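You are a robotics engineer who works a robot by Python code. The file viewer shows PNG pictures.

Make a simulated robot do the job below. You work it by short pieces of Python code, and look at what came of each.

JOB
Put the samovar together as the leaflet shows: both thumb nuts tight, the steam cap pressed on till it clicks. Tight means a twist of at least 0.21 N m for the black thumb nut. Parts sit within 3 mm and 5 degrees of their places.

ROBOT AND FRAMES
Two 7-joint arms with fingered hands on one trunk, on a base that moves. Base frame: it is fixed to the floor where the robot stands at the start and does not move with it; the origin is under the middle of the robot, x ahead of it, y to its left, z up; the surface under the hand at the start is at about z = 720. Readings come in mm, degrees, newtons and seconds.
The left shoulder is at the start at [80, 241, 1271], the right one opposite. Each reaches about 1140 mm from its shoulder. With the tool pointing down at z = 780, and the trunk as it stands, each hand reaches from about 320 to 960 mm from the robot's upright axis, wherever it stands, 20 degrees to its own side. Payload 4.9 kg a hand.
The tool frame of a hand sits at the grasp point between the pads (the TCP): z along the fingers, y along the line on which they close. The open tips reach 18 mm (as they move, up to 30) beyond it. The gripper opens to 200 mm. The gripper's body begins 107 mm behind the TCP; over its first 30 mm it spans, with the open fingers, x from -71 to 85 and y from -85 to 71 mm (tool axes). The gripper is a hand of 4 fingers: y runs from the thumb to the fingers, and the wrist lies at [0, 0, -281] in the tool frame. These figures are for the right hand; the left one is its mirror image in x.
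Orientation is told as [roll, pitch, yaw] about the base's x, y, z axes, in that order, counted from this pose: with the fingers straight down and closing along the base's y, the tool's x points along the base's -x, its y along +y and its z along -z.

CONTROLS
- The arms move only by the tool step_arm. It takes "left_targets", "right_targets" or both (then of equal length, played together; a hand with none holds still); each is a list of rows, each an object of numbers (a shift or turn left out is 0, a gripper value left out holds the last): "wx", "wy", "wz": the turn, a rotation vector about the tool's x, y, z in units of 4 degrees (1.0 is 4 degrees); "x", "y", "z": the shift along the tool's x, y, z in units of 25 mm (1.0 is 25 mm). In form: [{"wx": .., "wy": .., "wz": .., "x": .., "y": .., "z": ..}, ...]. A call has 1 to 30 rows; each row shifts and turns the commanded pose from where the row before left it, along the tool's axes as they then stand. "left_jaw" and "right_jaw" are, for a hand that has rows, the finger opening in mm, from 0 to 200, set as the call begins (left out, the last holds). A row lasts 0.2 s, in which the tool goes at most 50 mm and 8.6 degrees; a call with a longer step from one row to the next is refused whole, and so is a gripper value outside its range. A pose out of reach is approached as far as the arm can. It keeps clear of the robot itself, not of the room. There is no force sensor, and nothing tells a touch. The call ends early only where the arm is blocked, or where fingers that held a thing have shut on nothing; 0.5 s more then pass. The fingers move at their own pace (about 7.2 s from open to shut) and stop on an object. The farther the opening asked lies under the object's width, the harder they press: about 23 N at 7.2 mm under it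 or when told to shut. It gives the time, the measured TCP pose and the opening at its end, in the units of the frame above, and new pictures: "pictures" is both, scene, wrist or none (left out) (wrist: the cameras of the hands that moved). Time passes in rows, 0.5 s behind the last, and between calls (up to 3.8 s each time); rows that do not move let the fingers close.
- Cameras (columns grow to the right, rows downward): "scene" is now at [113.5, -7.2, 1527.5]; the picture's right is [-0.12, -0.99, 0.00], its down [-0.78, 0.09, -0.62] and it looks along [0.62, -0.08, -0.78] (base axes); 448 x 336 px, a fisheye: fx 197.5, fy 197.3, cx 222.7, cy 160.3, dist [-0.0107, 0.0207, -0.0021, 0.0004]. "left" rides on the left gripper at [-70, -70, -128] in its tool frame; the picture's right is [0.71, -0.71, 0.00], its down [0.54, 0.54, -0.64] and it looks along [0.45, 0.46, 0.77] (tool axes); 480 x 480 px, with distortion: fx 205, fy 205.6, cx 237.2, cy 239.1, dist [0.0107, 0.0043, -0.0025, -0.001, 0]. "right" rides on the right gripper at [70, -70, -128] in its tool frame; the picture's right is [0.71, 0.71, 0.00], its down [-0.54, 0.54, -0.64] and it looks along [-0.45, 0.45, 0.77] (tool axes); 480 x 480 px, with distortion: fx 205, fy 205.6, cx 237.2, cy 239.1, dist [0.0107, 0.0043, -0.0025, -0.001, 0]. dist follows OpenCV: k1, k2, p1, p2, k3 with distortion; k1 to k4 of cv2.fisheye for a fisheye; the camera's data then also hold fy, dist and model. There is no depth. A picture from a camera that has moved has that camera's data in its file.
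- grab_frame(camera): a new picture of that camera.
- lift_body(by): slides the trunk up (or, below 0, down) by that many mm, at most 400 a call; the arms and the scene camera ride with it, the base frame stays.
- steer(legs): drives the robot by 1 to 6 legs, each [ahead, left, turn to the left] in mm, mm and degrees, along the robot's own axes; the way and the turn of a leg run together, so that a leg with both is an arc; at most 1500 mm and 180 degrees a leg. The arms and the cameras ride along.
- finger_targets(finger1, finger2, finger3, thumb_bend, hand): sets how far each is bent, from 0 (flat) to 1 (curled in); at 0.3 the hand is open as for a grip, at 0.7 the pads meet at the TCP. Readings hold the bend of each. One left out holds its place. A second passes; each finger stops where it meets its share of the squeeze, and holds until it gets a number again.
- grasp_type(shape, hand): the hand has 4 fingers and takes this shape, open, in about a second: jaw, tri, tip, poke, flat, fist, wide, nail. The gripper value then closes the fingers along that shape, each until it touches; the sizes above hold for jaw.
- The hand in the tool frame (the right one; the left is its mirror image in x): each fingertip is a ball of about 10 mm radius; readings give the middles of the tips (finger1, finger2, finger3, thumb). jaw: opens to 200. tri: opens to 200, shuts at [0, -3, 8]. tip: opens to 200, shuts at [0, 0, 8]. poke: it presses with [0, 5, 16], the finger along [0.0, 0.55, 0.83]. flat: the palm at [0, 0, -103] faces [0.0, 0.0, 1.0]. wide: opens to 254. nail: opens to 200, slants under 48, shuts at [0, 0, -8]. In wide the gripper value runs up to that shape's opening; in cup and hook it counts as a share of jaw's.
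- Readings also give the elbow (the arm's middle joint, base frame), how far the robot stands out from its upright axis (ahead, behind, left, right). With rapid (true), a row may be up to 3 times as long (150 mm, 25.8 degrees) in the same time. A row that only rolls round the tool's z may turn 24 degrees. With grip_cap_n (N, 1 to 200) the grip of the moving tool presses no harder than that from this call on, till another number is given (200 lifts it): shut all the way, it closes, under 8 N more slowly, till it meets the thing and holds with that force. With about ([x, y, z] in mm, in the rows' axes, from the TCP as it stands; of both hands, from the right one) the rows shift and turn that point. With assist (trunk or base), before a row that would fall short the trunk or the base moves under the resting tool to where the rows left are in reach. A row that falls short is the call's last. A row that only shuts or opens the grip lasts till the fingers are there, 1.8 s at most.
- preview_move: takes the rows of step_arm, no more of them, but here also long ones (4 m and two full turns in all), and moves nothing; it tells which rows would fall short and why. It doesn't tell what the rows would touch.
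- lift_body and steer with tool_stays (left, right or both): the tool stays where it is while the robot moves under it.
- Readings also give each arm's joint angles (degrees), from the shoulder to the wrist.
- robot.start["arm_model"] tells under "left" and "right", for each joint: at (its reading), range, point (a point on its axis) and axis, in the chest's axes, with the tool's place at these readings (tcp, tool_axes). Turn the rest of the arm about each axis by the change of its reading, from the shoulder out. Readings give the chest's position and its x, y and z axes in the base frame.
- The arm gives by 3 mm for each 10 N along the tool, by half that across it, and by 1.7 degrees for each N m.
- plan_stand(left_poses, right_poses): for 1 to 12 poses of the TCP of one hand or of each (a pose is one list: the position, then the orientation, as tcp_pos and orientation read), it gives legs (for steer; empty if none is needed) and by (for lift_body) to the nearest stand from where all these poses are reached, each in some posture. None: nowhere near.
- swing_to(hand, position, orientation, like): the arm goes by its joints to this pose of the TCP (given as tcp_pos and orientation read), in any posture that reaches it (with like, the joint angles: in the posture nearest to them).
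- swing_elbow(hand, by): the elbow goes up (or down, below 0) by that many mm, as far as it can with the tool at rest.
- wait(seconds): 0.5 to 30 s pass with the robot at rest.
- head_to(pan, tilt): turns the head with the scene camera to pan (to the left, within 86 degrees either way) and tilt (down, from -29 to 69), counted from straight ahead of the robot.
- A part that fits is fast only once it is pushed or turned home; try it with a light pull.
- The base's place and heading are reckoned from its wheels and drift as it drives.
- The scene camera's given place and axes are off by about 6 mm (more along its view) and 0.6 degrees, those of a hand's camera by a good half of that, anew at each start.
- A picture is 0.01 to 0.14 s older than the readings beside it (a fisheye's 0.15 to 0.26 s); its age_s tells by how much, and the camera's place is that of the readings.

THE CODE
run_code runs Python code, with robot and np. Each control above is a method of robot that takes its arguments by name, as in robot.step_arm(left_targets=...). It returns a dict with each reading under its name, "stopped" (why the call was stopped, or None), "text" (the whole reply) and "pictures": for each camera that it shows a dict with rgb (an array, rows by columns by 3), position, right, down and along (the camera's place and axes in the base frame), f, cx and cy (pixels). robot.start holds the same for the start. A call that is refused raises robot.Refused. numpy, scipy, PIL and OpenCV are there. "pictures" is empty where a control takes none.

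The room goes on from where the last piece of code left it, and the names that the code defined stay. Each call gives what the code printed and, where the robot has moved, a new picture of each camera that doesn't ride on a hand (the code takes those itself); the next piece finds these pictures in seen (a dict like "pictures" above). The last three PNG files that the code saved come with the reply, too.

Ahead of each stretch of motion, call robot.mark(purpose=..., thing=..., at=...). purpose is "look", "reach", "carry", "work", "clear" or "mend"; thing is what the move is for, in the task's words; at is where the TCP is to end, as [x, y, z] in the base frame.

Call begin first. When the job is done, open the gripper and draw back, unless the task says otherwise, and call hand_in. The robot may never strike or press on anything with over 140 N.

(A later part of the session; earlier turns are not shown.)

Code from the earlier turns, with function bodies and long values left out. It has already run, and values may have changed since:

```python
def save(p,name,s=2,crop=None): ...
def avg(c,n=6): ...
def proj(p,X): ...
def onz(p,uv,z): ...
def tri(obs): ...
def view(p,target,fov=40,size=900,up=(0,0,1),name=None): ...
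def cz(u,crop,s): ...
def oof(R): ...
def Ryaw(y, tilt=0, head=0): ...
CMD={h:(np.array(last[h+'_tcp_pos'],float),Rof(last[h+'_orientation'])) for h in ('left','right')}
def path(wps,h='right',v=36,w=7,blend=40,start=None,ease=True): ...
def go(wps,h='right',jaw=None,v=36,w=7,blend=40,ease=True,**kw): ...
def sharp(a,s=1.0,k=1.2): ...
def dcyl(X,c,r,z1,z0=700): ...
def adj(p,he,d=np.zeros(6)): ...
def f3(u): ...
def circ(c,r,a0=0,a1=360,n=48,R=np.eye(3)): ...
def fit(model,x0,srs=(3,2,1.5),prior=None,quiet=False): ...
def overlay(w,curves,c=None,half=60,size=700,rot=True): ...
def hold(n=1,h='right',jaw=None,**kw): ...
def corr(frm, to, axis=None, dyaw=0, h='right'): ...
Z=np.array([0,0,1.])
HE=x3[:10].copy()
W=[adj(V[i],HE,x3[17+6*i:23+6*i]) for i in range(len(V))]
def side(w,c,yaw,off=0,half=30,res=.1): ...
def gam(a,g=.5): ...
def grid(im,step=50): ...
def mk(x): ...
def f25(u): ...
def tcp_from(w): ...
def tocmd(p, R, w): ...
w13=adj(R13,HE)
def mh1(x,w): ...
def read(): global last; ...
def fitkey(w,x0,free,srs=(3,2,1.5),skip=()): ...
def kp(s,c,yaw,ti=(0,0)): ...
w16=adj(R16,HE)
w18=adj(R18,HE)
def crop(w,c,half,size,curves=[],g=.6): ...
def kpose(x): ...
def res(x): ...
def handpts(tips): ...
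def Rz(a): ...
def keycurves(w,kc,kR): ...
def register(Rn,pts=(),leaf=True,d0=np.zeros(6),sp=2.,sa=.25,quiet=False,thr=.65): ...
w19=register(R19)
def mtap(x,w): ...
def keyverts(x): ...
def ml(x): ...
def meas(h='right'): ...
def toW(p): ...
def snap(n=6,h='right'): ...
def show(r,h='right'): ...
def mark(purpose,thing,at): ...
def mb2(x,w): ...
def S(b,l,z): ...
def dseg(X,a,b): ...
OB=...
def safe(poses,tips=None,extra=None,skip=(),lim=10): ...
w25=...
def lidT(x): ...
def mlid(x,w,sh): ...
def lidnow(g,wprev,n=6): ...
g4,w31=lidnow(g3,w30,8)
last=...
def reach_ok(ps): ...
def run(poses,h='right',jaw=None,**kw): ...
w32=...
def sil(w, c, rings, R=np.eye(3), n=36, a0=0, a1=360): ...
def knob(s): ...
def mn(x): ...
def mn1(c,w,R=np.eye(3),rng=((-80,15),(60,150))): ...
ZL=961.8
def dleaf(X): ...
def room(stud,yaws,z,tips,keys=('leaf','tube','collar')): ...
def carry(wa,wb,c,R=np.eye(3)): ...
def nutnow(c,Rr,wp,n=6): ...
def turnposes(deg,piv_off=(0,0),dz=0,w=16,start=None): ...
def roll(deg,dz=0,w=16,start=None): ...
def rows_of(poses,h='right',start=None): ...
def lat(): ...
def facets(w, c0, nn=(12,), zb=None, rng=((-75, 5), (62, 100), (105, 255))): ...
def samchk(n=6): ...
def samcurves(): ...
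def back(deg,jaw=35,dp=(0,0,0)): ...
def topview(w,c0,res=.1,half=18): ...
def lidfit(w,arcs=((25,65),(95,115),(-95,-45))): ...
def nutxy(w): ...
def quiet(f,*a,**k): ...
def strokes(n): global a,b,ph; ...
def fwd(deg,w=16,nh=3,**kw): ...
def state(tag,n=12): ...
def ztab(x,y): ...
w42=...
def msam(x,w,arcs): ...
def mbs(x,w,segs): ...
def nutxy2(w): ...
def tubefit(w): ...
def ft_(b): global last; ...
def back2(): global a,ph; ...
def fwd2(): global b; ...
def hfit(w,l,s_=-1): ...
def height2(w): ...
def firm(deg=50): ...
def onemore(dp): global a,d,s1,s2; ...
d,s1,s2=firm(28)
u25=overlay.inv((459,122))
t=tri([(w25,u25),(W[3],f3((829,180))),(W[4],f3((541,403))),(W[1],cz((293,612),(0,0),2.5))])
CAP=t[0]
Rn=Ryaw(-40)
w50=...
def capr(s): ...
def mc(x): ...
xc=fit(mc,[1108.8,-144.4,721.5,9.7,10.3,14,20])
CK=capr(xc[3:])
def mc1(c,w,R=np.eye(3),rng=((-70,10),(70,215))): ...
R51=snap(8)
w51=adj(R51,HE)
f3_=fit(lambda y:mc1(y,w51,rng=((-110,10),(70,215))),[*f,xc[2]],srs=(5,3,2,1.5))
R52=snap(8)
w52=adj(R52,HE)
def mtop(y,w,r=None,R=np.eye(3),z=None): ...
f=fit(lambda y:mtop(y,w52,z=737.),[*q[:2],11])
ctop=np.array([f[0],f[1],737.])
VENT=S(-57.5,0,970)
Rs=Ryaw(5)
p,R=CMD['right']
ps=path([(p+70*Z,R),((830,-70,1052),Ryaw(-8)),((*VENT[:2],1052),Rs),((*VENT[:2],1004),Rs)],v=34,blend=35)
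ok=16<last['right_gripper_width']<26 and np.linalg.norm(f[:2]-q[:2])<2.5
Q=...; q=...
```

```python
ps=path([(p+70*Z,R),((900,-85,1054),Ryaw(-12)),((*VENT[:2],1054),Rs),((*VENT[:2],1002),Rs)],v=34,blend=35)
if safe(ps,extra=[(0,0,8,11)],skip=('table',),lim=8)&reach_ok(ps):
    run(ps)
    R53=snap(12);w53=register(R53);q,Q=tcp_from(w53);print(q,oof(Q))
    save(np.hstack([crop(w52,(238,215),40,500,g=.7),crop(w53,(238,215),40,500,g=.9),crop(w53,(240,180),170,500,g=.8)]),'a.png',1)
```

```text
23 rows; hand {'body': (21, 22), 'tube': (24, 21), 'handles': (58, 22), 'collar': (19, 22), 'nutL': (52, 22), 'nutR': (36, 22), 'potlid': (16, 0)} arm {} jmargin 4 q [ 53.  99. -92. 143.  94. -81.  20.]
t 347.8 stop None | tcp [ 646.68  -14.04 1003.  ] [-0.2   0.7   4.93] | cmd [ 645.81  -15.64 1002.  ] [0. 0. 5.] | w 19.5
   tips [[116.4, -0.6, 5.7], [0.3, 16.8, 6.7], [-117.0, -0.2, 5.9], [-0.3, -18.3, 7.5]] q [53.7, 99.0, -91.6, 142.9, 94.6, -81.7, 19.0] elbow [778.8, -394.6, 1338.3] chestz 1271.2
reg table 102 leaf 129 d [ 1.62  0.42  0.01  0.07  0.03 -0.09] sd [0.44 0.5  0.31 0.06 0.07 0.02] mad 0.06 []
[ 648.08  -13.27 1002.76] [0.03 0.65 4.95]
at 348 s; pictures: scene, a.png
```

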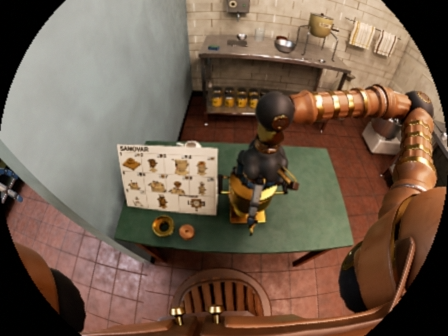

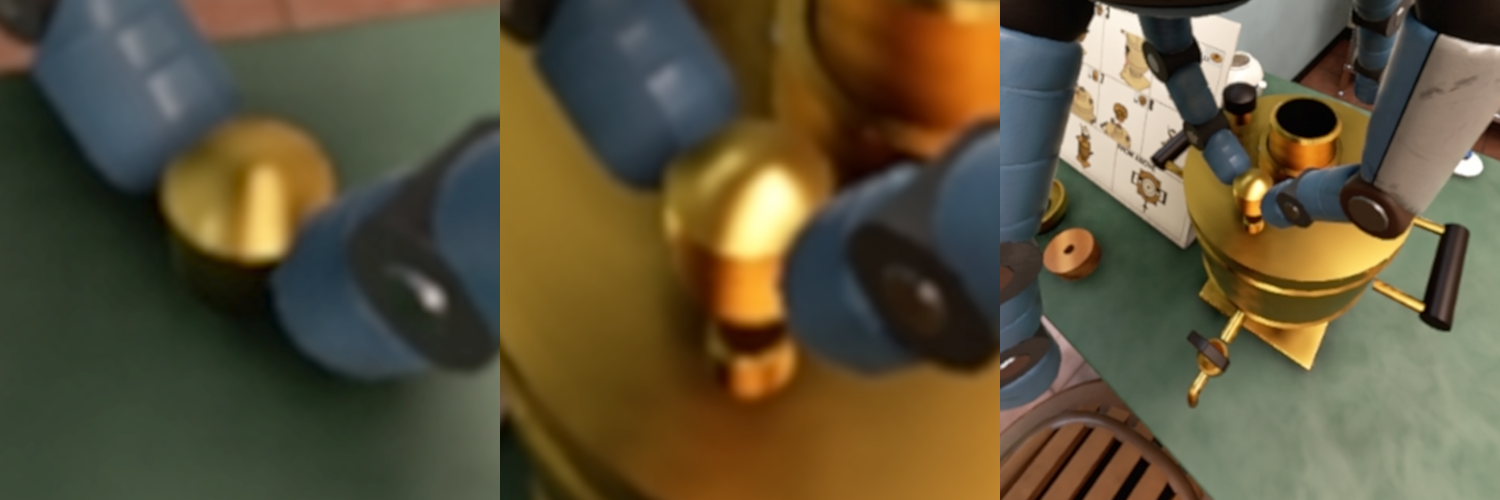

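```python
def mv(y,w,a0=0,a1=360):
    d=np.array(y[:3])-w['position'];h=np.degrees(np.arctan2(d[1],d[0]));return [(w,circ(y[:3],y[3],h+a0,h+a1,24),None)]
crop(w31,(240,205),135,900);u31=overlay.inv((454,651))
c4,R4_=lidT(g4)
for z in (968,970,972,974): print(z,Rz(19.3).T@(onz(w31,u31,z)-c4))
crop(w53,(238,215),40,500);u53=overlay.inv((251,336));ub=overlay.inv((253,400))
crop(s2,(240,170),170,480);us2=overlay.inv((417,235))
t=tri([(w53,u53),(s2,us2)]);print(t)
print('foot front edge',onz(w53,ub,ZL))
l=tubefit(w53);y,_=hfit(w53,l);print(l,y,l+(Rz(y[0])@[-57.5,0,0])[:2])
fit(lambda x:mbs(x,w53,((1,28,40),(2,1,12))),[703,-2,17.3],srs=(3,2,1.5))
save(np.hstack([crop(dict(w,rgb=sharp(w['rgb'])),proj(w,c_)[0],18,450,[circ(c_,6,n=13),circ((*c_[:2],ZL),6,n=13)],g=1) for w,c_ in ((w53,t[0]),(s2,t[0]),(w31,onz(w31,u31,t[0][2])))]),'a.png',1)
```

```text
968 [-57.48   0.33   6.27]
970 [-58.04   0.31   8.27]
972 [-58.6    0.29  10.27]
974 [-59.16   0.28  12.27]
(array([644.74, -16.63, 969.1 ]), [array([ 0., -0.]), array([0. , 0.1])])
foot front edge [640.95 -21.6  961.8 ]
[701.22  -0.18] [ 17.28 118.39   8.52  36.93] [646.31 -17.26]
fit [702.15  -0.96  19.  ] n 23 mad 0.29
at 348 s; pictures: a.png
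```

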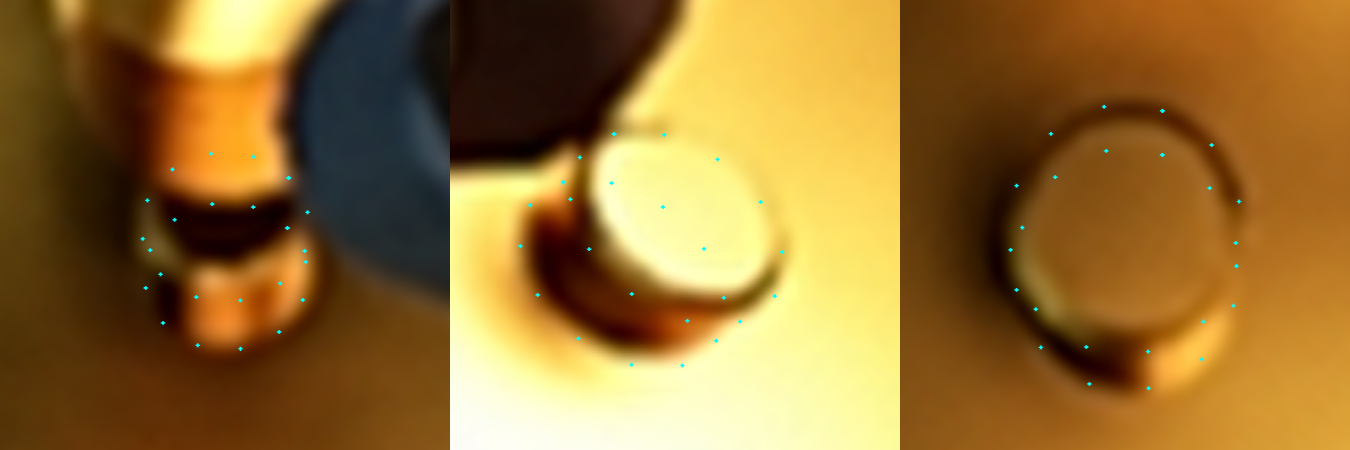

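```python
VENT=np.array([644.9,-16.8,970.]);SAM=np.array([701.2,-.2]);SY=16.8
cT=np.array([.65,0,3.0])
def capnow(n=8):
    w=register(snap(n),quiet=True);q,Q=tcp_from(w);c=q+Q@cT
    f=fit(lambda y:mtop(y,w,r=10.8,z=c[2]),c[:2],srs=(3,2,1.5),quiet=True)
    print('true tcp',q,oof(Q),'ring rigid',c,'seen',f,'bottom z',round(c[2]-15.2,1),'tube',tubefit(w));return c,Q,w
q,Q=tcp_from(w53);_,Rr=carry(w52,w53,ctop);c=q+Q@cT
p,R=corr(c-15.2*Rr[:,2],VENT+[0,0,2.5],Rr[:,2])
go([(p+3*Z,R),(p,R)],v=6,w=2,blend=2)
c,Q,w54=capnow()
if np.linalg.norm(c[:2]-VENT[:2])<1.8:
    p,R=corr(c-15.2*Z,VENT+[0,0,.5])
    run([(p,R),(p-2.5*Z,R),(p-5.5*Z,R)])
    c,Q,w55=capnow()
    save(np.hstack([crop(w,(238,215),40,500,g=.9) for w in (w53,w54,w55)]),'a.png',1)
```

```text
t 349.5 stop None | tcp [643.64 -17.71 993.3 ] [-0.6   0.    5.03] | cmd [643.29 -19.1  989.92] [-0.18 -0.58  5.  ] | w 19.2
   tips [[116.4, -0.6, 5.7], [1.1, 16.9, 7.3], [-115.8, -0.1, 6.3], [-0.3, -18.3, 7.5]] q [53.3, 99.0, -93.5, 143.8, 92.6, -81.1, 20.2] elbow [780.7, -394.4, 1340.0] chestz 1272.2
true tcp [645.35 -16.88 992.75] [-0.52  0.05  4.99] ring rigid [644.7  -16.96 989.75] seen [644.45 -16.92] bottom z 974.6 tube [701.04  -0.09]
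t 350.4 stop None | tcp [644.93 -18.22 982.4 ] [-0.5  -0.1   5.03] | cmd [643.48 -18.94 980.37] [-0.18 -0.58  5.  ] | w 19.2
   tips [[116.4, -0.6, 5.7], [0.5, 16.8, 6.7], [-115.8, -0.1, 6.3], [-0.3, -16.6, 7.3]] q [53.2, 98.3, -95.0, 143.8, 91.0, -80.8, 20.3] elbow [781.6, -394.1, 1333.0] chestz 1272.2
true tcp [645.4  -16.85 983.03] [-0.44  0.14  5.01] ring rigid [644.75 -16.93 980.03] seen [644.6  -16.57] bottom z 964.8 tube [701.27  -0.1 ]
at 350 s; pictures: scene, a.png
```

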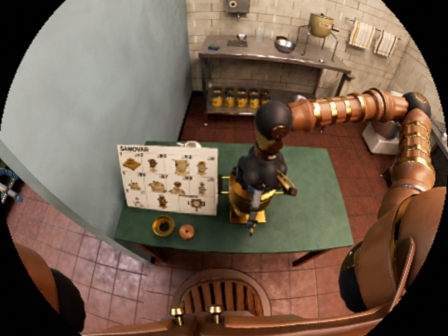

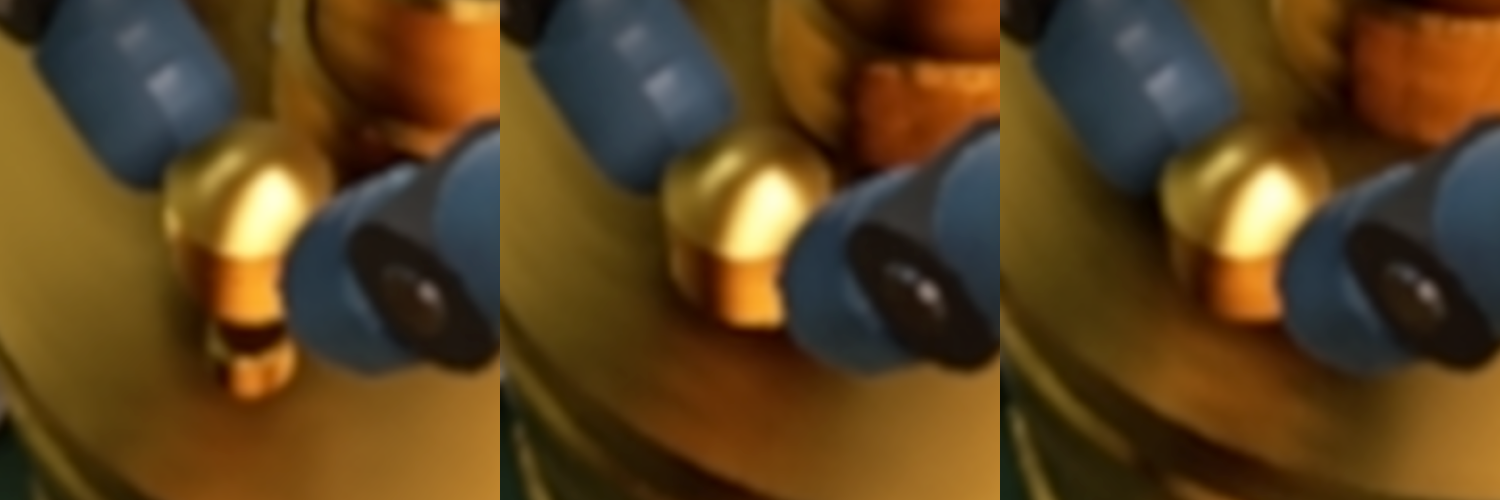

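```python
mark('work','steam cap',(*VENT[:2],979))
p0,R=CMD['right']
run([(p0,R),(p0-2*Z,R),(p0-4*Z,R)],jaw=12,grip_cap_n=200)
c,Q,w56=capnow()
run([(p0-7*Z,R),(p0-10*Z,R)])
c,Q,w57=capnow()
save(np.hstack([crop(w,(238,215),40,500,g=.9) for w in (w55,w56,w57)]),'a.png',1)
save(np.hstack([grid(side(w,(644.8,-16.8,975),50,0,35,.15),33) for w in (w55,w56,w57)]),'b.png',1)
```

```text
t 351.2 stop None | tcp [645.02 -18.72 980.  ] [-0.5  -0.1   4.93] | cmd [643.48 -18.94 976.37] [-0.18 -0.58  5.  ] | w 20.0
   tips [[116.4, -0.6, 5.7], [0.8, 16.4, 6.5], [-114.6, -0.1, 5.6], [-0.3, -16.6, 7.3]] q [53.1, 98.1, -95.3, 143.8, 90.5, -80.8, 20.5] elbow [783.9, -394.5, 1329.3] chestz 1272.3
true tcp [645.38 -17.02 980.45] [-0.43  0.03  5.01] ring rigid [644.73 -17.1  977.45] seen [645.42 -15.9 ] bottom z 962.3 tube [701.24  -0.41]
t 352.1 stop None | tcp [645.84 -17.33 978.  ] [-0.3  -0.2   5.03] | cmd [643.48 -18.94 970.37] [-0.18 -0.58  5.  ] | w 20.6
   tips [[116.4, -0.6, 5.7], [0.8, 16.4, 6.5], [-116.3, -0.8, 5.0], [-0.3, -16.6, 7.3]] q [53.2, 97.8, -95.7, 143.8, 89.8, -80.7, 20.4] elbow [785.6, -393.5, 1328.0] chestz 1272.1
true tcp [645.59 -16.49 978.34] [-0.22 -0.19  5.  ] ring rigid [644.95 -16.56 975.33] seen [645.94 -14.89] bottom z 960.1 tube [700.97  -0.39]
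at 352 s; pictures: scene, a.png, b.png
```

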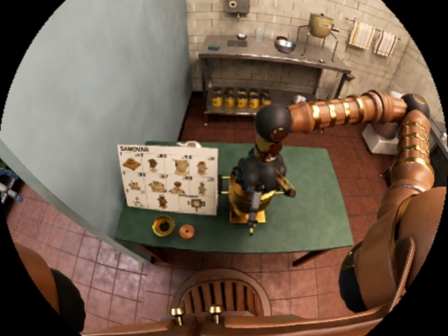

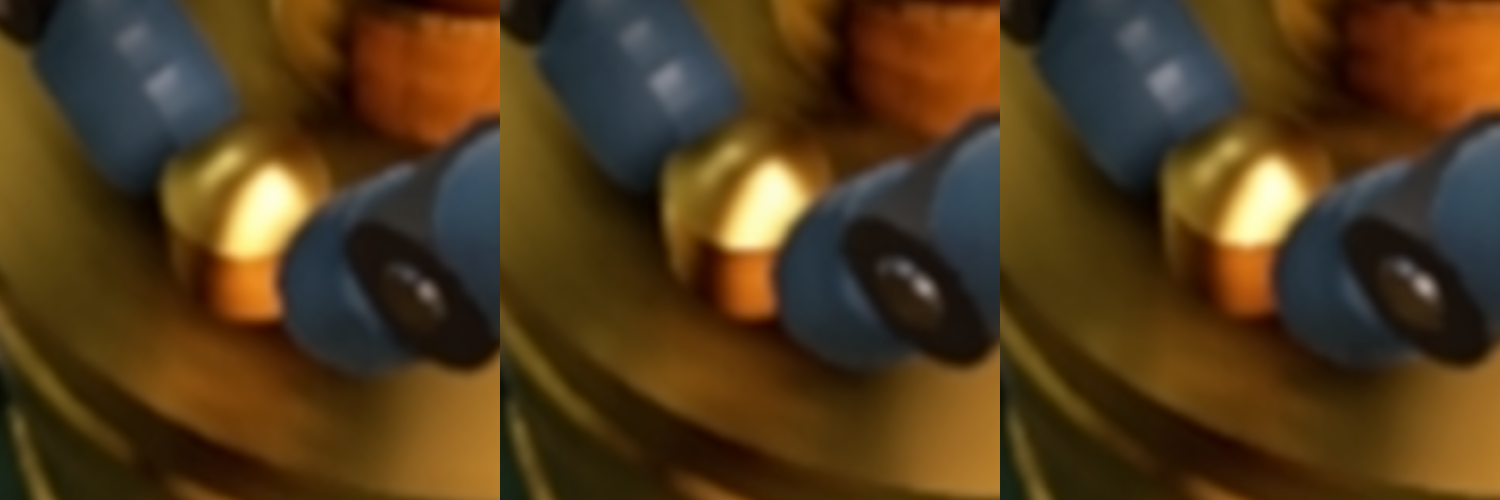

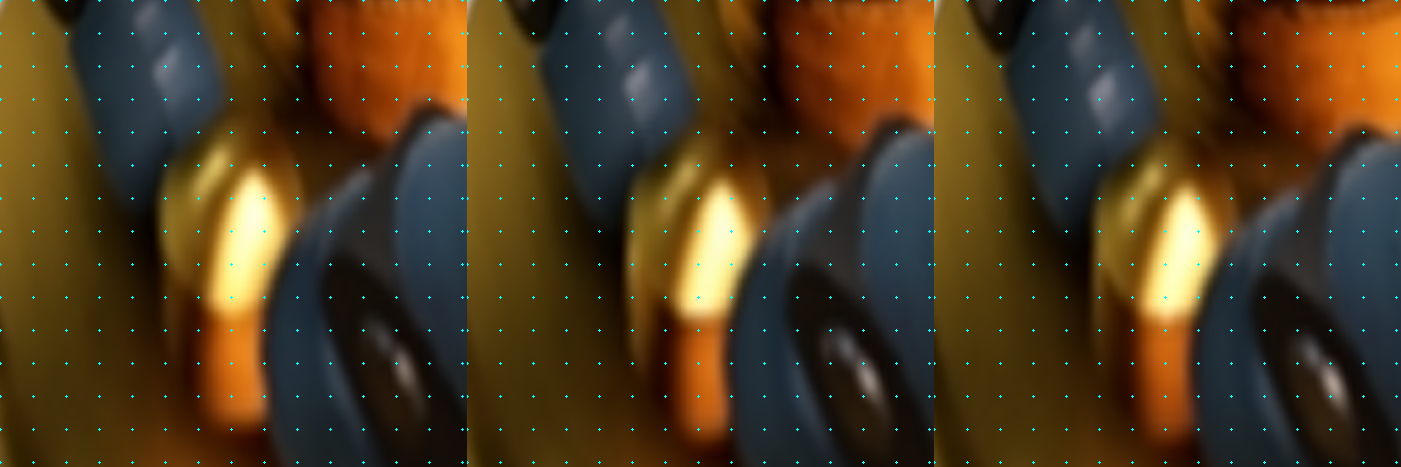

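```python
run([(p0-5*Z,R),(p0-1*Z,R),(p0+2.5*Z,R)],grip_cap_n=10)
c,Q,w58=capnow()
save(np.hstack([grid(side(w,(644.8,-16.8,975),50,0,35,.15),33) for w in (w55,w57,w58)]),'b.png',1)
```

```text
t 353.1 stop None | tcp [643.03 -18.4  985.7 ] [-0.4  -0.3   5.03] | cmd [643.48 -18.94 982.87] [-0.18 -0.58  5.  ] | w 18.8
   tips [[115.5, 0.4, 7.4], [0.1, 17.2, 6.6], [-116.3, -0.8, 5.0], [-0.3, -16.6, 7.3]] q [53.5, 98.2, -94.5, 144.0, 91.1, -81.1, 20.3] elbow [782.9, -395.5, 1330.8] chestz 1272.7
true tcp [645.32 -17.55 985.71] [-0.34 -0.04  5.  ] ring rigid [644.67 -17.63 982.71] seen [644.46 -17.29] bottom z 967.5 tube [701.13  -0.15]
at 353 s; pictures: scene, b.png
```

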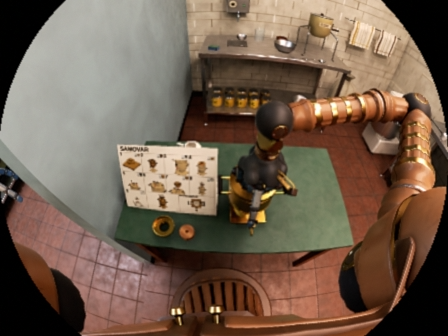

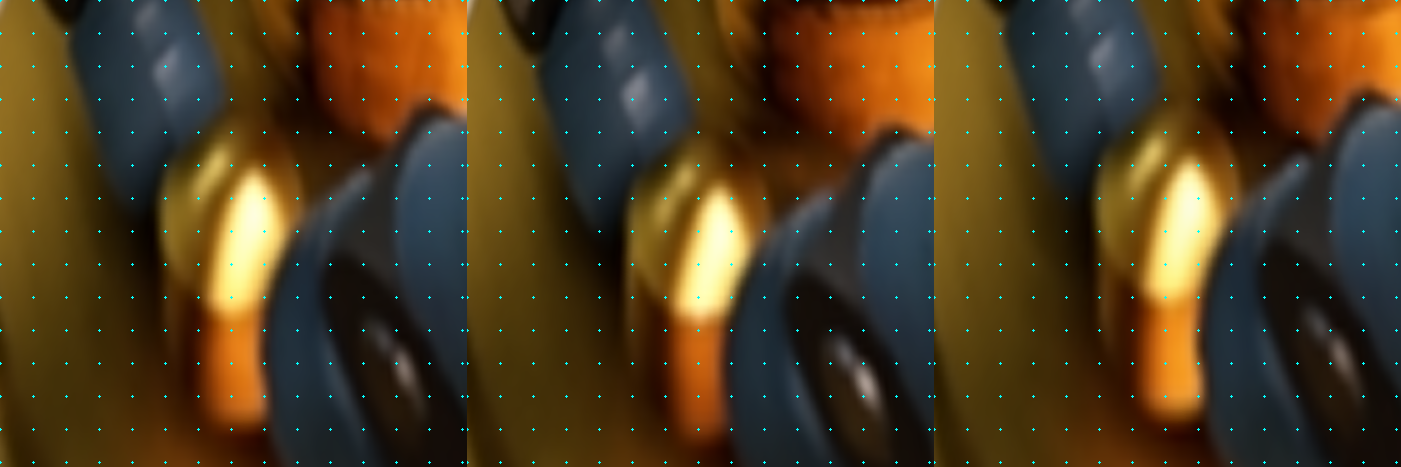

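```python
run([(p0+7*Z,R),(p0+10.5*Z,R),(p0+7*Z,R),(p0+3*Z,R),(p0+0*Z,R),(p0-1.5*Z,R)])
hold(1,jaw=31)
c,Q,w59=capnow(16)
run([(p0+8*Z,R),(p0+17*Z,R),(p0+22*Z,R)])
w60=samchk(16)
def ringfit(w,xy=VENT[:2]):
    def m(y):
        d=np.array([*xy,0])-w['position'];h=np.degrees(np.arctan2(d[1],d[0]));c=np.r_[xy+Rz(h)[:2,1]*y[0],y[1]]
        return [(w,circ(c,10.7,h+60,h+230,50),(0,1,0),-1)]
    y=fit(m,[0,978.5],srs=(3,2,1.5,1));return y,m(y)[0][1]
rf=[ringfit(w) for w in (w55,w56,w57,w59,w60)]
save(np.hstack([grid(side(w,(644.8,-16.8,975),50,0,35,.15),33) for w in (w57,w59,w60)]),'b.png',1)
save(np.hstack([crop(w,proj(w,VENT)[0],25,500,[r_[1]],g=1) for w,r_ in zip((w59,w60),rf[3:])]),'a.png',1)
```

```text
t 354.6 stop None | tcp [645.73 -17.93 980.9 ] [-0.4  -0.1   4.83] | cmd [643.48 -18.94 978.87] [-0.18 -0.58  5.  ] | w 20.0
   tips [[115.9, 0.1, 6.9], [0.8, 17.8, 6.8], [-116.3, -0.8, 5.0], [0.0, -17.5, 6.6]] q [53.3, 98.4, -95.0, 143.9, 90.9, -80.6, 20.3] elbow [782.4, -392.3, 1330.2] chestz 1269.8
t 356.1 stop None | tcp [645.52 -19.53 981.7 ] [-0.4  -0.1   5.13] | cmd [643.48 -18.94 978.87] [-0.18 -0.58  5.  ] | w 29.9
   tips [[142.1, 0.2, -10.2], [0.1, 24.1, 8.2], [-138.0, -0.1, -7.1], [0.5, -24.8, 8.2]] q [53.3, 98.4, -95.0, 143.9, 90.8, -80.7, 20.4] elbow [782.4, -392.3, 1330.2] chestz 1269.8
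true tcp [645.67 -17.85 981.38] [-0.38 -0.02  5.  ] ring rigid [645.03 -17.93 978.38] seen [645.43 -16.74] bottom z 963.2 tube [700.96  -0.31]
t 357.1 stop None | tcp [ 643.72  -19.21 1004.1 ] [-0.5  -0.2   5.03] | cmd [ 643.48  -18.94 1002.37] [-0.18 -0.58  5.  ] | w 31.6
   tips [[145.8, 0.0, -13.2], [-0.3, 25.2, 7.6], [-145.9, 0.5, -13.4], [0.5, -24.8, 8.2]] q [53.8, 99.7, -91.4, 144.0, 94.5, -81.7, 20.0] elbow [775.0, -395.6, 1343.9] chestz 1269.8
true tcp [ 644.44  -17.85 1004.26] [-0.35 -0.04  4.99]
fit [  0.45 979.96] n 44 mad 0.13
fit [  0.08 978.93] n 34 mad 0.12
fit [  0.32 978.47] n 39 mad 0.13
fit [ -0.41 978.95] n 43 mad 0.11
fit [ -0.51 978.31] n 38 mad 0.13
at 357 s; pictures: scene, b.png, a.png
```

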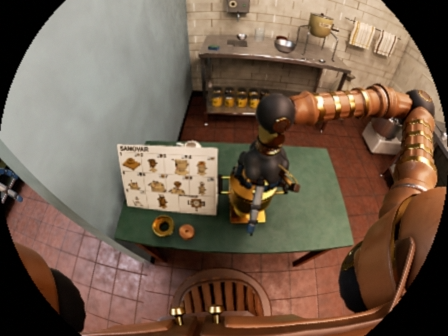

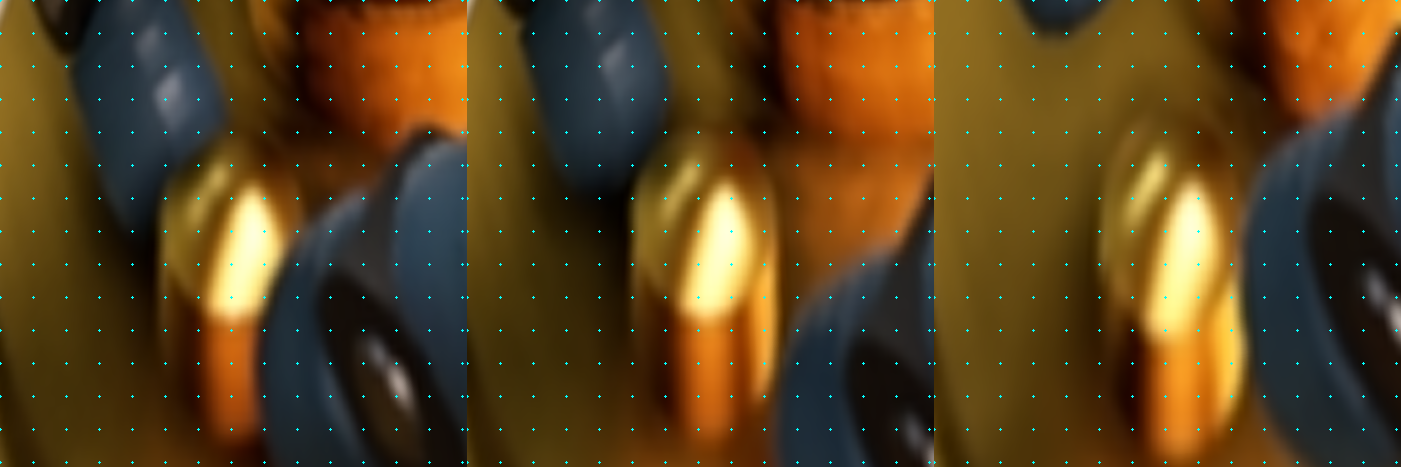

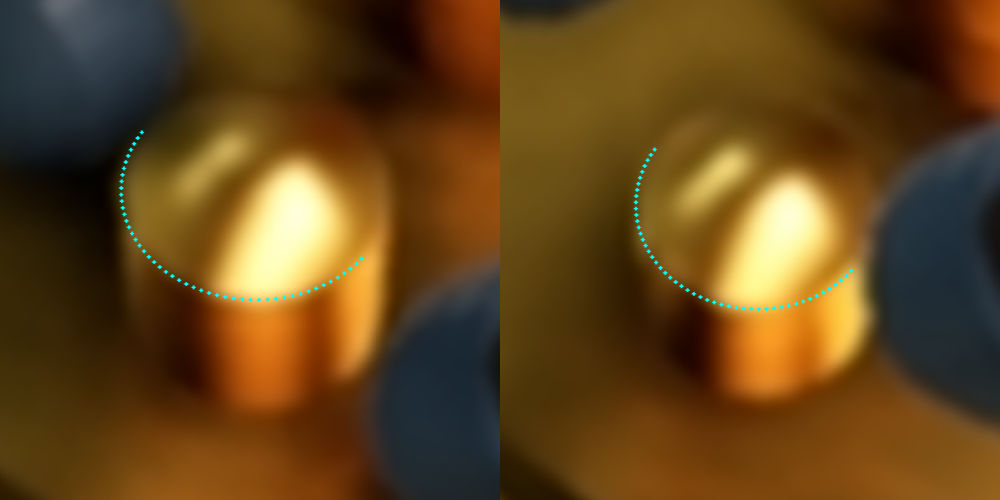

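```python
hold(1,jaw=0,grip_cap_n=200)
p1=p0+[.6,.9,0];PW=[]
for dzs in ((17,13,9),(6,3)):
    run([(p1+d_*Z,R) for d_ in dzs])
    w=samchk(8);PW.append(w);print('   force about',round((tcp_from(w)[0][2]-CMD['right'][0][2]-2.5)/.3),'N; tube',tubefit(w))
save(np.hstack([grid(side(w,(644.8,-16.8,975),50,0,35,.15),33) for w in [w60]+PW]),'b.png',1)
save(np.hstack([crop(w,(238,212),40,500,g=.9) for w in PW]),'a.png',1)
```

```text
t 358.8 stop None | tcp [ 643.82  -19.11 1004.  ] [-0.5  -0.2   5.03] | cmd [ 643.48  -18.94 1002.37] [-0.18 -0.58  5.  ] | w 0.1
   tips [[145.4, -0.6, -12.2], [0.1, 9.1, 8.7], [-144.8, 0.3, -12.2], [0.4, -6.0, 9.5]] q [53.8, 99.7, -91.4, 144.0, 94.5, -81.7, 20.0] elbow [780.3, -399.3, 1342.0] chestz 1269.8
t 359.9 stop None | tcp [645.13 -18.62 997.2 ] [-0.7  -0.4   5.03] | cmd [644.08 -18.04 989.37] [-0.18 -0.58  5.  ] | w 0.1
   tips [[132.0, 0.3, -0.8], [0.0, 10.3, 7.6], [-135.2, 0.1, -4.4], [-0.3, -5.0, 7.7]] q [53.3, 99.2, -92.6, 143.7, 93.3, -81.8, 20.1] elbow [779.0, -392.4, 1337.7] chestz 1270.2
true tcp [645.66 -17.55 997.42] [-0.6  -0.22  5.01]
   force about 18 N; tube [700.74  -0.3 ]
t 360.6 stop None | tcp [645.12 -18.72 997.4 ] [-0.9  -0.2   5.03] | cmd [644.08 -18.04 983.37] [-0.18 -0.58  5.  ] | w 0.1
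   tips [[137.0, -0.3, -4.3], [0.3, 9.6, 8.5], [-136.4, -0.2, -6.3], [0.4, -4.9, 9.3]] q [53.2, 99.1, -92.7, 143.4, 93.3, -81.9, 19.8] elbow [779.0, -392.4, 1337.7] chestz 1270.9
true tcp [645.74 -17.69 997.76] [-0.69 -0.22  5.06]
   force about 40 N; tube [700.91  -0.22]
at 361 s; pictures: scene, b.png, a.png
```

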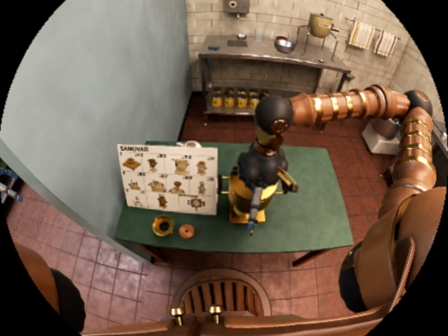

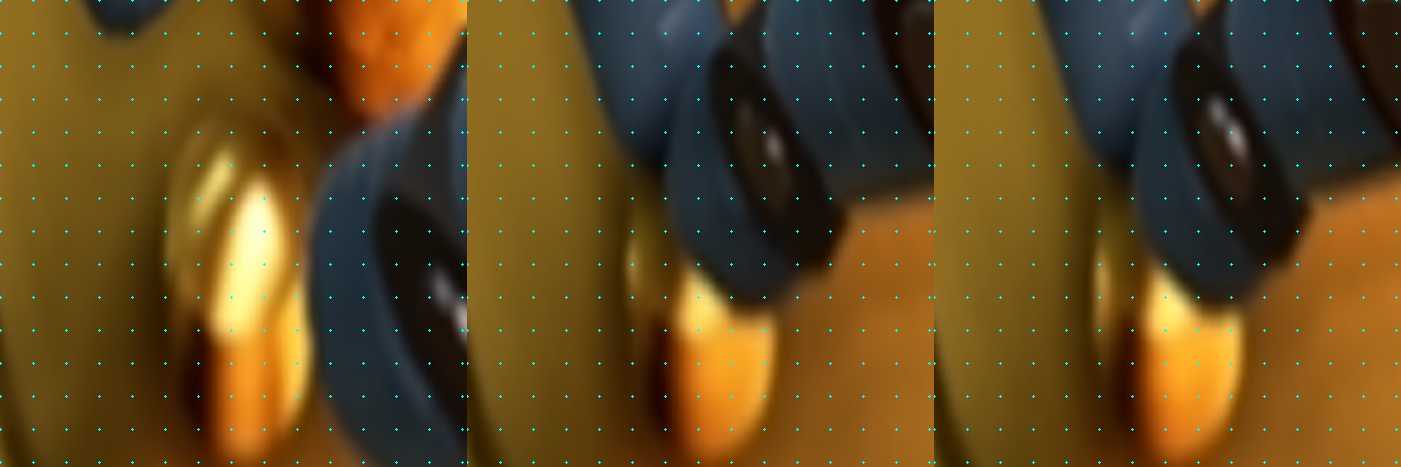

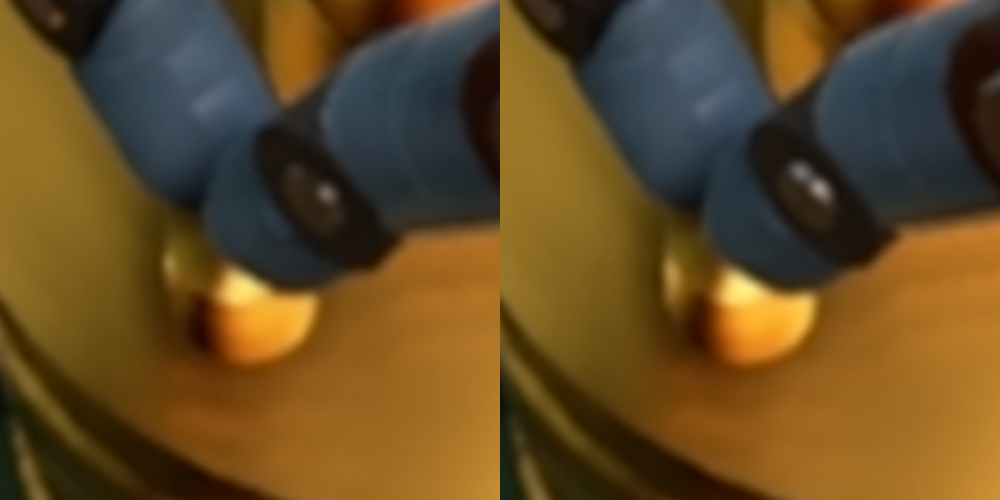

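```python
run([(p1+d_*Z,R) for d_ in (1,-1)])
w=samchk(8);PW.append(w);print('   force about',round((tcp_from(w)[0][2]-CMD['right'][0][2]-2.5)/.3),'N; tube',tubefit(w))
run([(p1+d_*Z,R) for d_ in (6,14,19)])
hold(1,jaw=31)
run([(p0+d_*Z,R) for d_ in (12,4,0)])
w61=samchk(16);r61=ringfit(w61)
hold(1,jaw=12,grip_cap_n=4)
w62=samchk(8);r62=ringfit(w62)
save(np.hstack([grid(side(w,(644.8,-16.8,975),50,0,35,.15),33) for w in (w59,w61,w62)]),'b.png',1)
```

```text
t 361.2 stop None | tcp [644.92 -18.82 997.3 ] [-1.   -0.2   5.03] | cmd [644.08 -18.04 979.37] [-0.18 -0.58  5.  ] | w 0.1
   tips [[137.0, -0.3, -4.3], [0.3, 9.6, 8.5], [-136.4, -0.2, -6.3], [0.4, -4.9, 9.3]] q [53.2, 99.6, -92.9, 143.4, 93.4, -81.4, 19.8] elbow [781.2, -392.3, 1343.9] chestz 1271.1
true tcp [645.6  -17.72 997.61] [-0.73 -0.21  5.08]
   force about 52 N; tube [700.63  -0.35]
t 362.3 stop None | tcp [ 645.96  -16.03 1002.9 ] [-0.6   0.    5.03] | cmd [644.08 -18.04 999.37] [-0.18 -0.58  5.  ] | w 0.1
   tips [[140.2, -0.1, -7.2], [-0.8, 8.7, 8.1], [-137.8, -0.2, -5.4], [0.0, -6.9, 8.4]] q [53.5, 99.7, -91.8, 143.7, 94.2, -81.5, 19.9] elbow [779.1, -394.9, 1344.4] chestz 1270.6
t 363.4 stop None | tcp [ 646.05  -16.44 1002.6 ] [-0.4   0.    4.93] | cmd [644.08 -18.04 999.37] [-0.18 -0.58  5.  ] | w 30.0
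   tips [[146.4, 0.2, -13.1], [-0.4, 25.9, 8.0], [-146.7, -0.6, -13.2], [-0.1, -25.1, 8.0]] q [53.5, 99.7, -91.9, 143.7, 94.2, -81.5, 19.9] elbow [779.8, -393.9, 1343.2] chestz 1270.8
t 364.2 stop None | tcp [644.13 -18.61 982.4 ] [-0.4   0.1   4.93] | cmd [643.48 -18.94 980.37] [-0.18 -0.58  5.  ] | w 30.0
   tips [[146.4, 0.2, -13.1], [-0.4, 25.9, 8.0], [-146.7, -0.6, -13.2], [-0.1, -25.1, 8.0]] q [53.1, 98.2, -94.7, 143.8, 91.0, -81.0, 20.5] elbow [779.7, -393.3, 1330.7] chestz 1270.8
true tcp [645.13 -16.69 982.74] [-0.44  0.08  5.  ]
fit [ -0.06 978.3 ] n 40 mad 0.1
t 365.3 stop None | tcp [644.42 -19.12 982.6 ] [-0.5   0.    4.93] | cmd [643.48 -18.94 980.37] [-0.18 -0.58  5.  ] | w 17.0
   tips [[139.0, -0.1, -6.8], [-0.7, 18.7, 7.7], [-136.9, 0.2, -7.2], [0.0, -18.7, 8.3]] q [53.1, 98.3, -94.7, 143.9, 91.0, -81.0, 20.5] elbow [779.7, -393.3, 1330.7] chestz 1270.8
true tcp [645.45 -17.06 982.82] [-0.47  0.03  5.  ]
fit [ -0.  978.5] n 42 mad 0.14
at 365 s; pictures: scene, b.png
```

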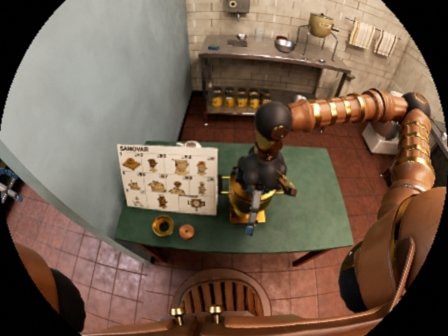

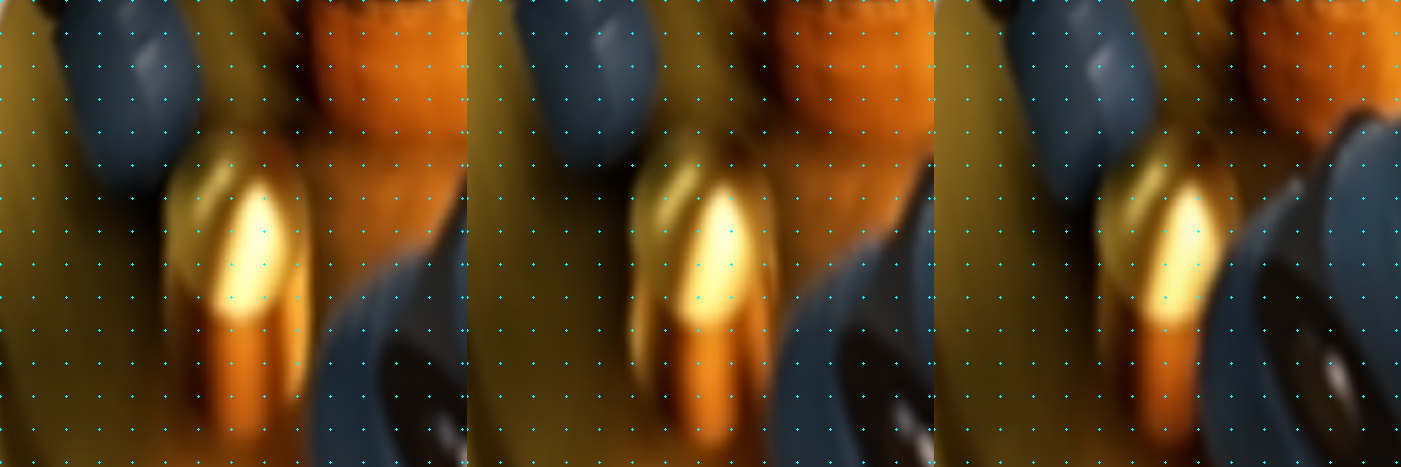

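```python
run([(p0+d_*Z,R) for d_ in (1.5,3)])
w63=samchk(12);r63=ringfit(w63);print(tubefit(w62),tubefit(w63))
save(np.hstack([grid(side(w,(644.8,-16.8,975),50,0,35,.15),33) for w in (w62,w63)]),'b.png',1)
```

```text
t 366.1 stop None | tcp [644.14 -17.11 984.9 ] [-0.5  -0.2   4.93] | cmd [643.48 -18.94 983.37] [-0.18 -0.58  5.  ] | w 16.8
   tips [[127.9, -0.4, -0.3], [0.9, 17.3, 8.1], [-125.8, 0.4, 1.5], [0.0, -18.7, 8.3]] q [53.1, 98.4, -94.4, 143.9, 91.3, -81.1, 20.5] elbow [783.8, -393.5, 1330.5] chestz 1270.7
true tcp [645.22 -16.55 984.9 ] [-0.44 -0.02  5.  ]
fit [ -0.01 978.67] n 39 mad 0.13
[701.1   -0.05] [701.21  -0.08]
at 366 s; pictures: scene, b.png
```

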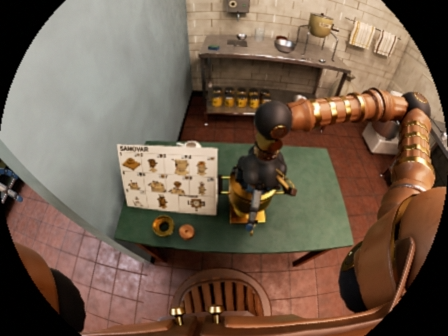

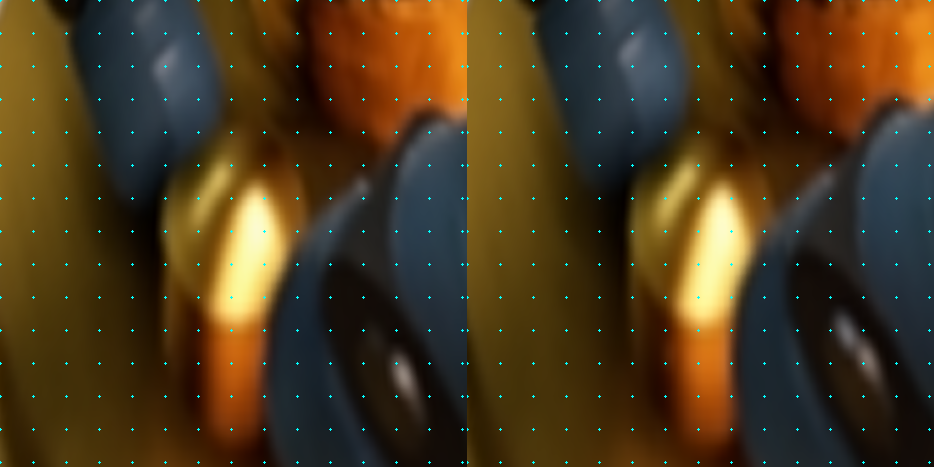

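```python
run([(p0+d_*Z,R) for d_ in (4,5)])
w64=samchk(12);r64=ringfit(w64);print(tubefit(w64))
if r64[0][1]<979.6:
    mark('clear','steam cap',(645,-17,1050))
    hold(1,jaw=33,grip_cap_n=200)
    w65=samchk(12);r65=ringfit(w65)
    save(np.hstack([grid(side(w,(644.8,-16.8,975),50,0,35,.15),33) for w in (w62,w64,w65)]),'b.png',1)
CR=np.array([485,297,750.])
KV=[view(w,CR,fov=f,size=450) for w,f in ((W[1],20),(W[2],36),(W[7],28),(w13,32),(w16,34),(w18,32))]
save(gam(np.vstack([np.hstack([v['rgb'] for v in KV[:3]]),np.hstack([v['rgb'] for v in KV[3:]])]),.6),'a.png',1)
```

```text
t 366.9 stop None | tcp [644.42 -18.82 988.6 ] [-0.5  -0.2   4.93] | cmd [643.48 -18.94 985.37] [-0.18 -0.58  5.  ] | w 16.7
   tips [[125.9, 0.1, 1.2], [-0.5, 17.2, 6.7], [-125.8, 0.4, 1.5], [0.5, -17.0, 7.4]] q [53.2, 98.5, -93.9, 143.9, 91.8, -81.2, 20.4] elbow [783.1, -391.6, 1332.2] chestz 1270.9
true tcp [645.13 -16.76 988.22] [-0.42 -0.06  4.99]
fit [  0.03 978.55] n 37 mad 0.12
[701.1   -0.03]
t 368.4 stop None | tcp [644.33 -18.62 988.4 ] [-0.5  -0.1   4.93] | cmd [643.48 -18.94 985.37] [-0.18 -0.58  5.  ] | w 32.2
   tips [[141.2, 0.2, -9.1], [-0.7, 25.9, 8.5], [-145.2, 0.6, -12.2], [0.3, -26.9, 8.0]] q [53.2, 98.5, -93.9, 143.9, 91.8, -81.2, 20.4] elbow [783.1, -391.6, 1332.2] chestz 1270.8
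true tcp [644.99 -16.51 988.01] [-0.42 -0.02  4.98]
fit [  0.07 978.44] n 34 mad 0.12
at 368 s; pictures: scene, b.png, a.png
```

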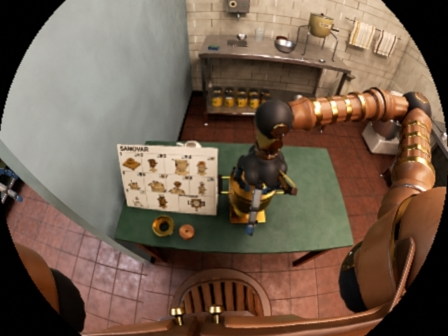

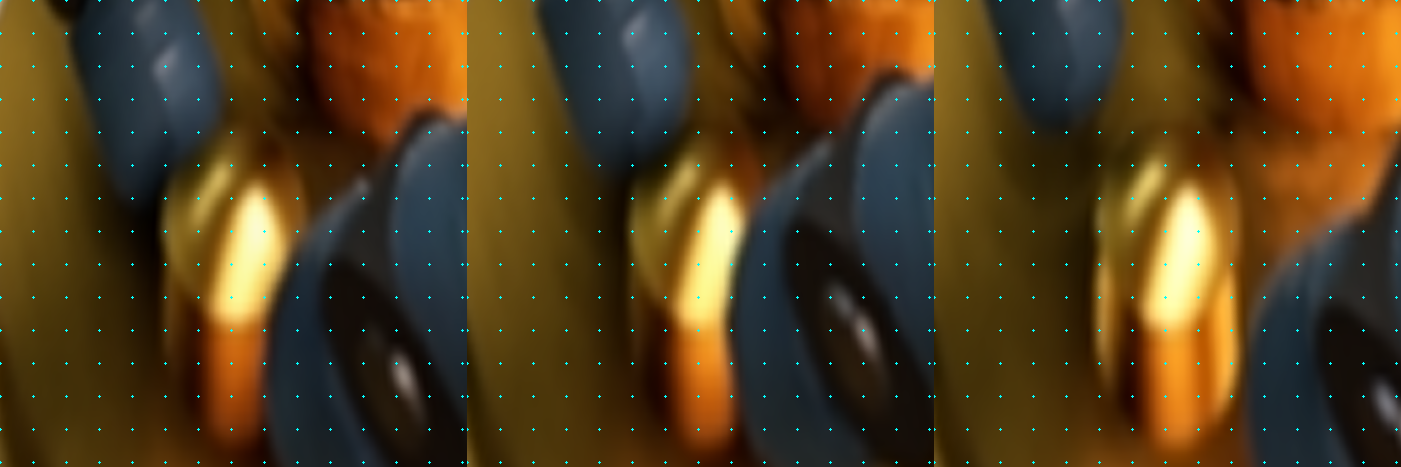

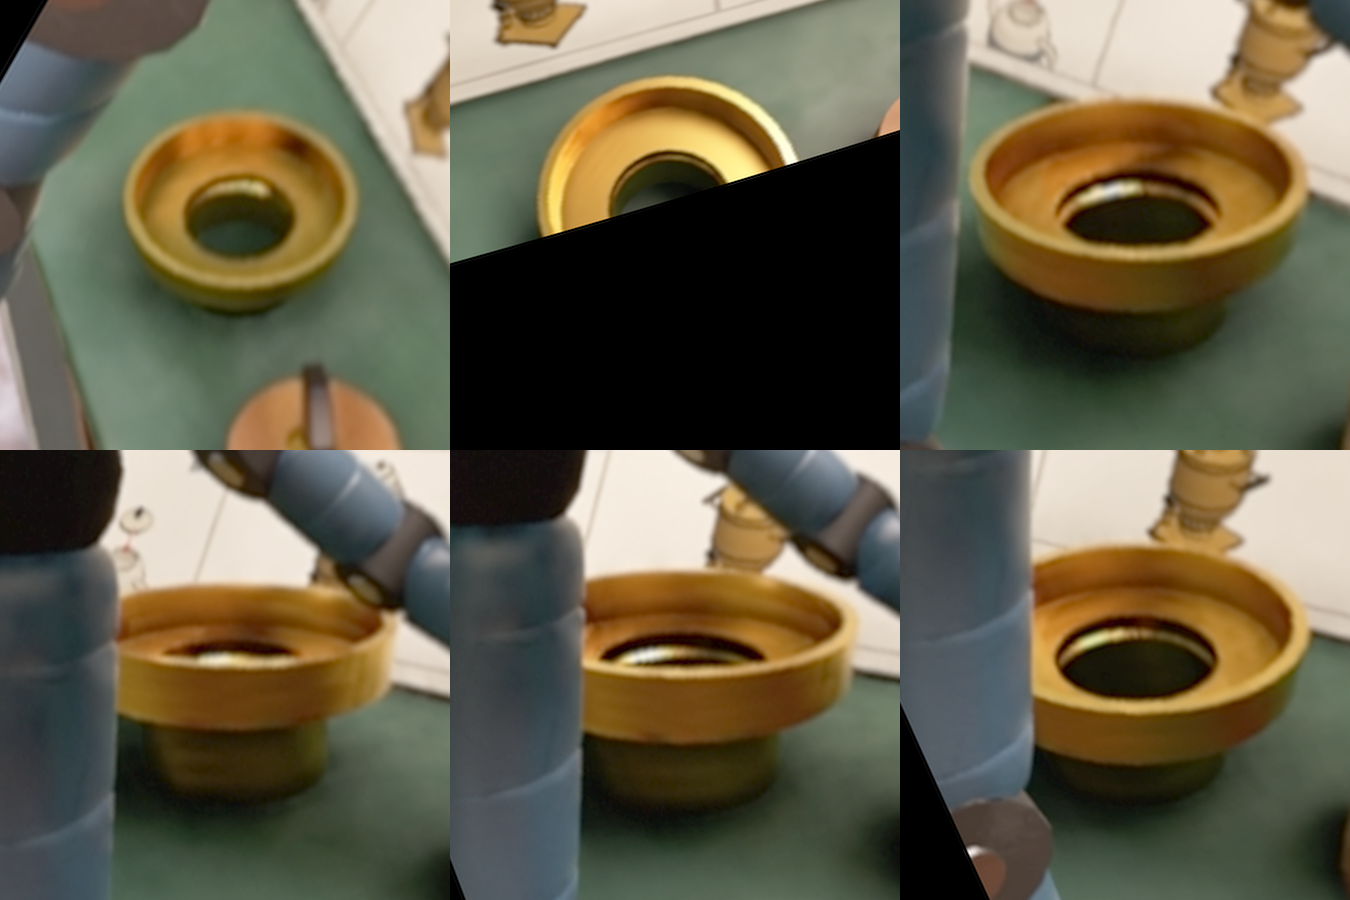

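```python
import inspect
sc=toW(avg('scene',10)); save(gam(sc['rgb'],.7),'sc.png',3)
print(sc['position'],sc['along'])
```

```text
[ 298.54   -7.25 1526.9 ] [ 0.59  0.19 -0.78]
at 368 s; pictures: sc.png
```

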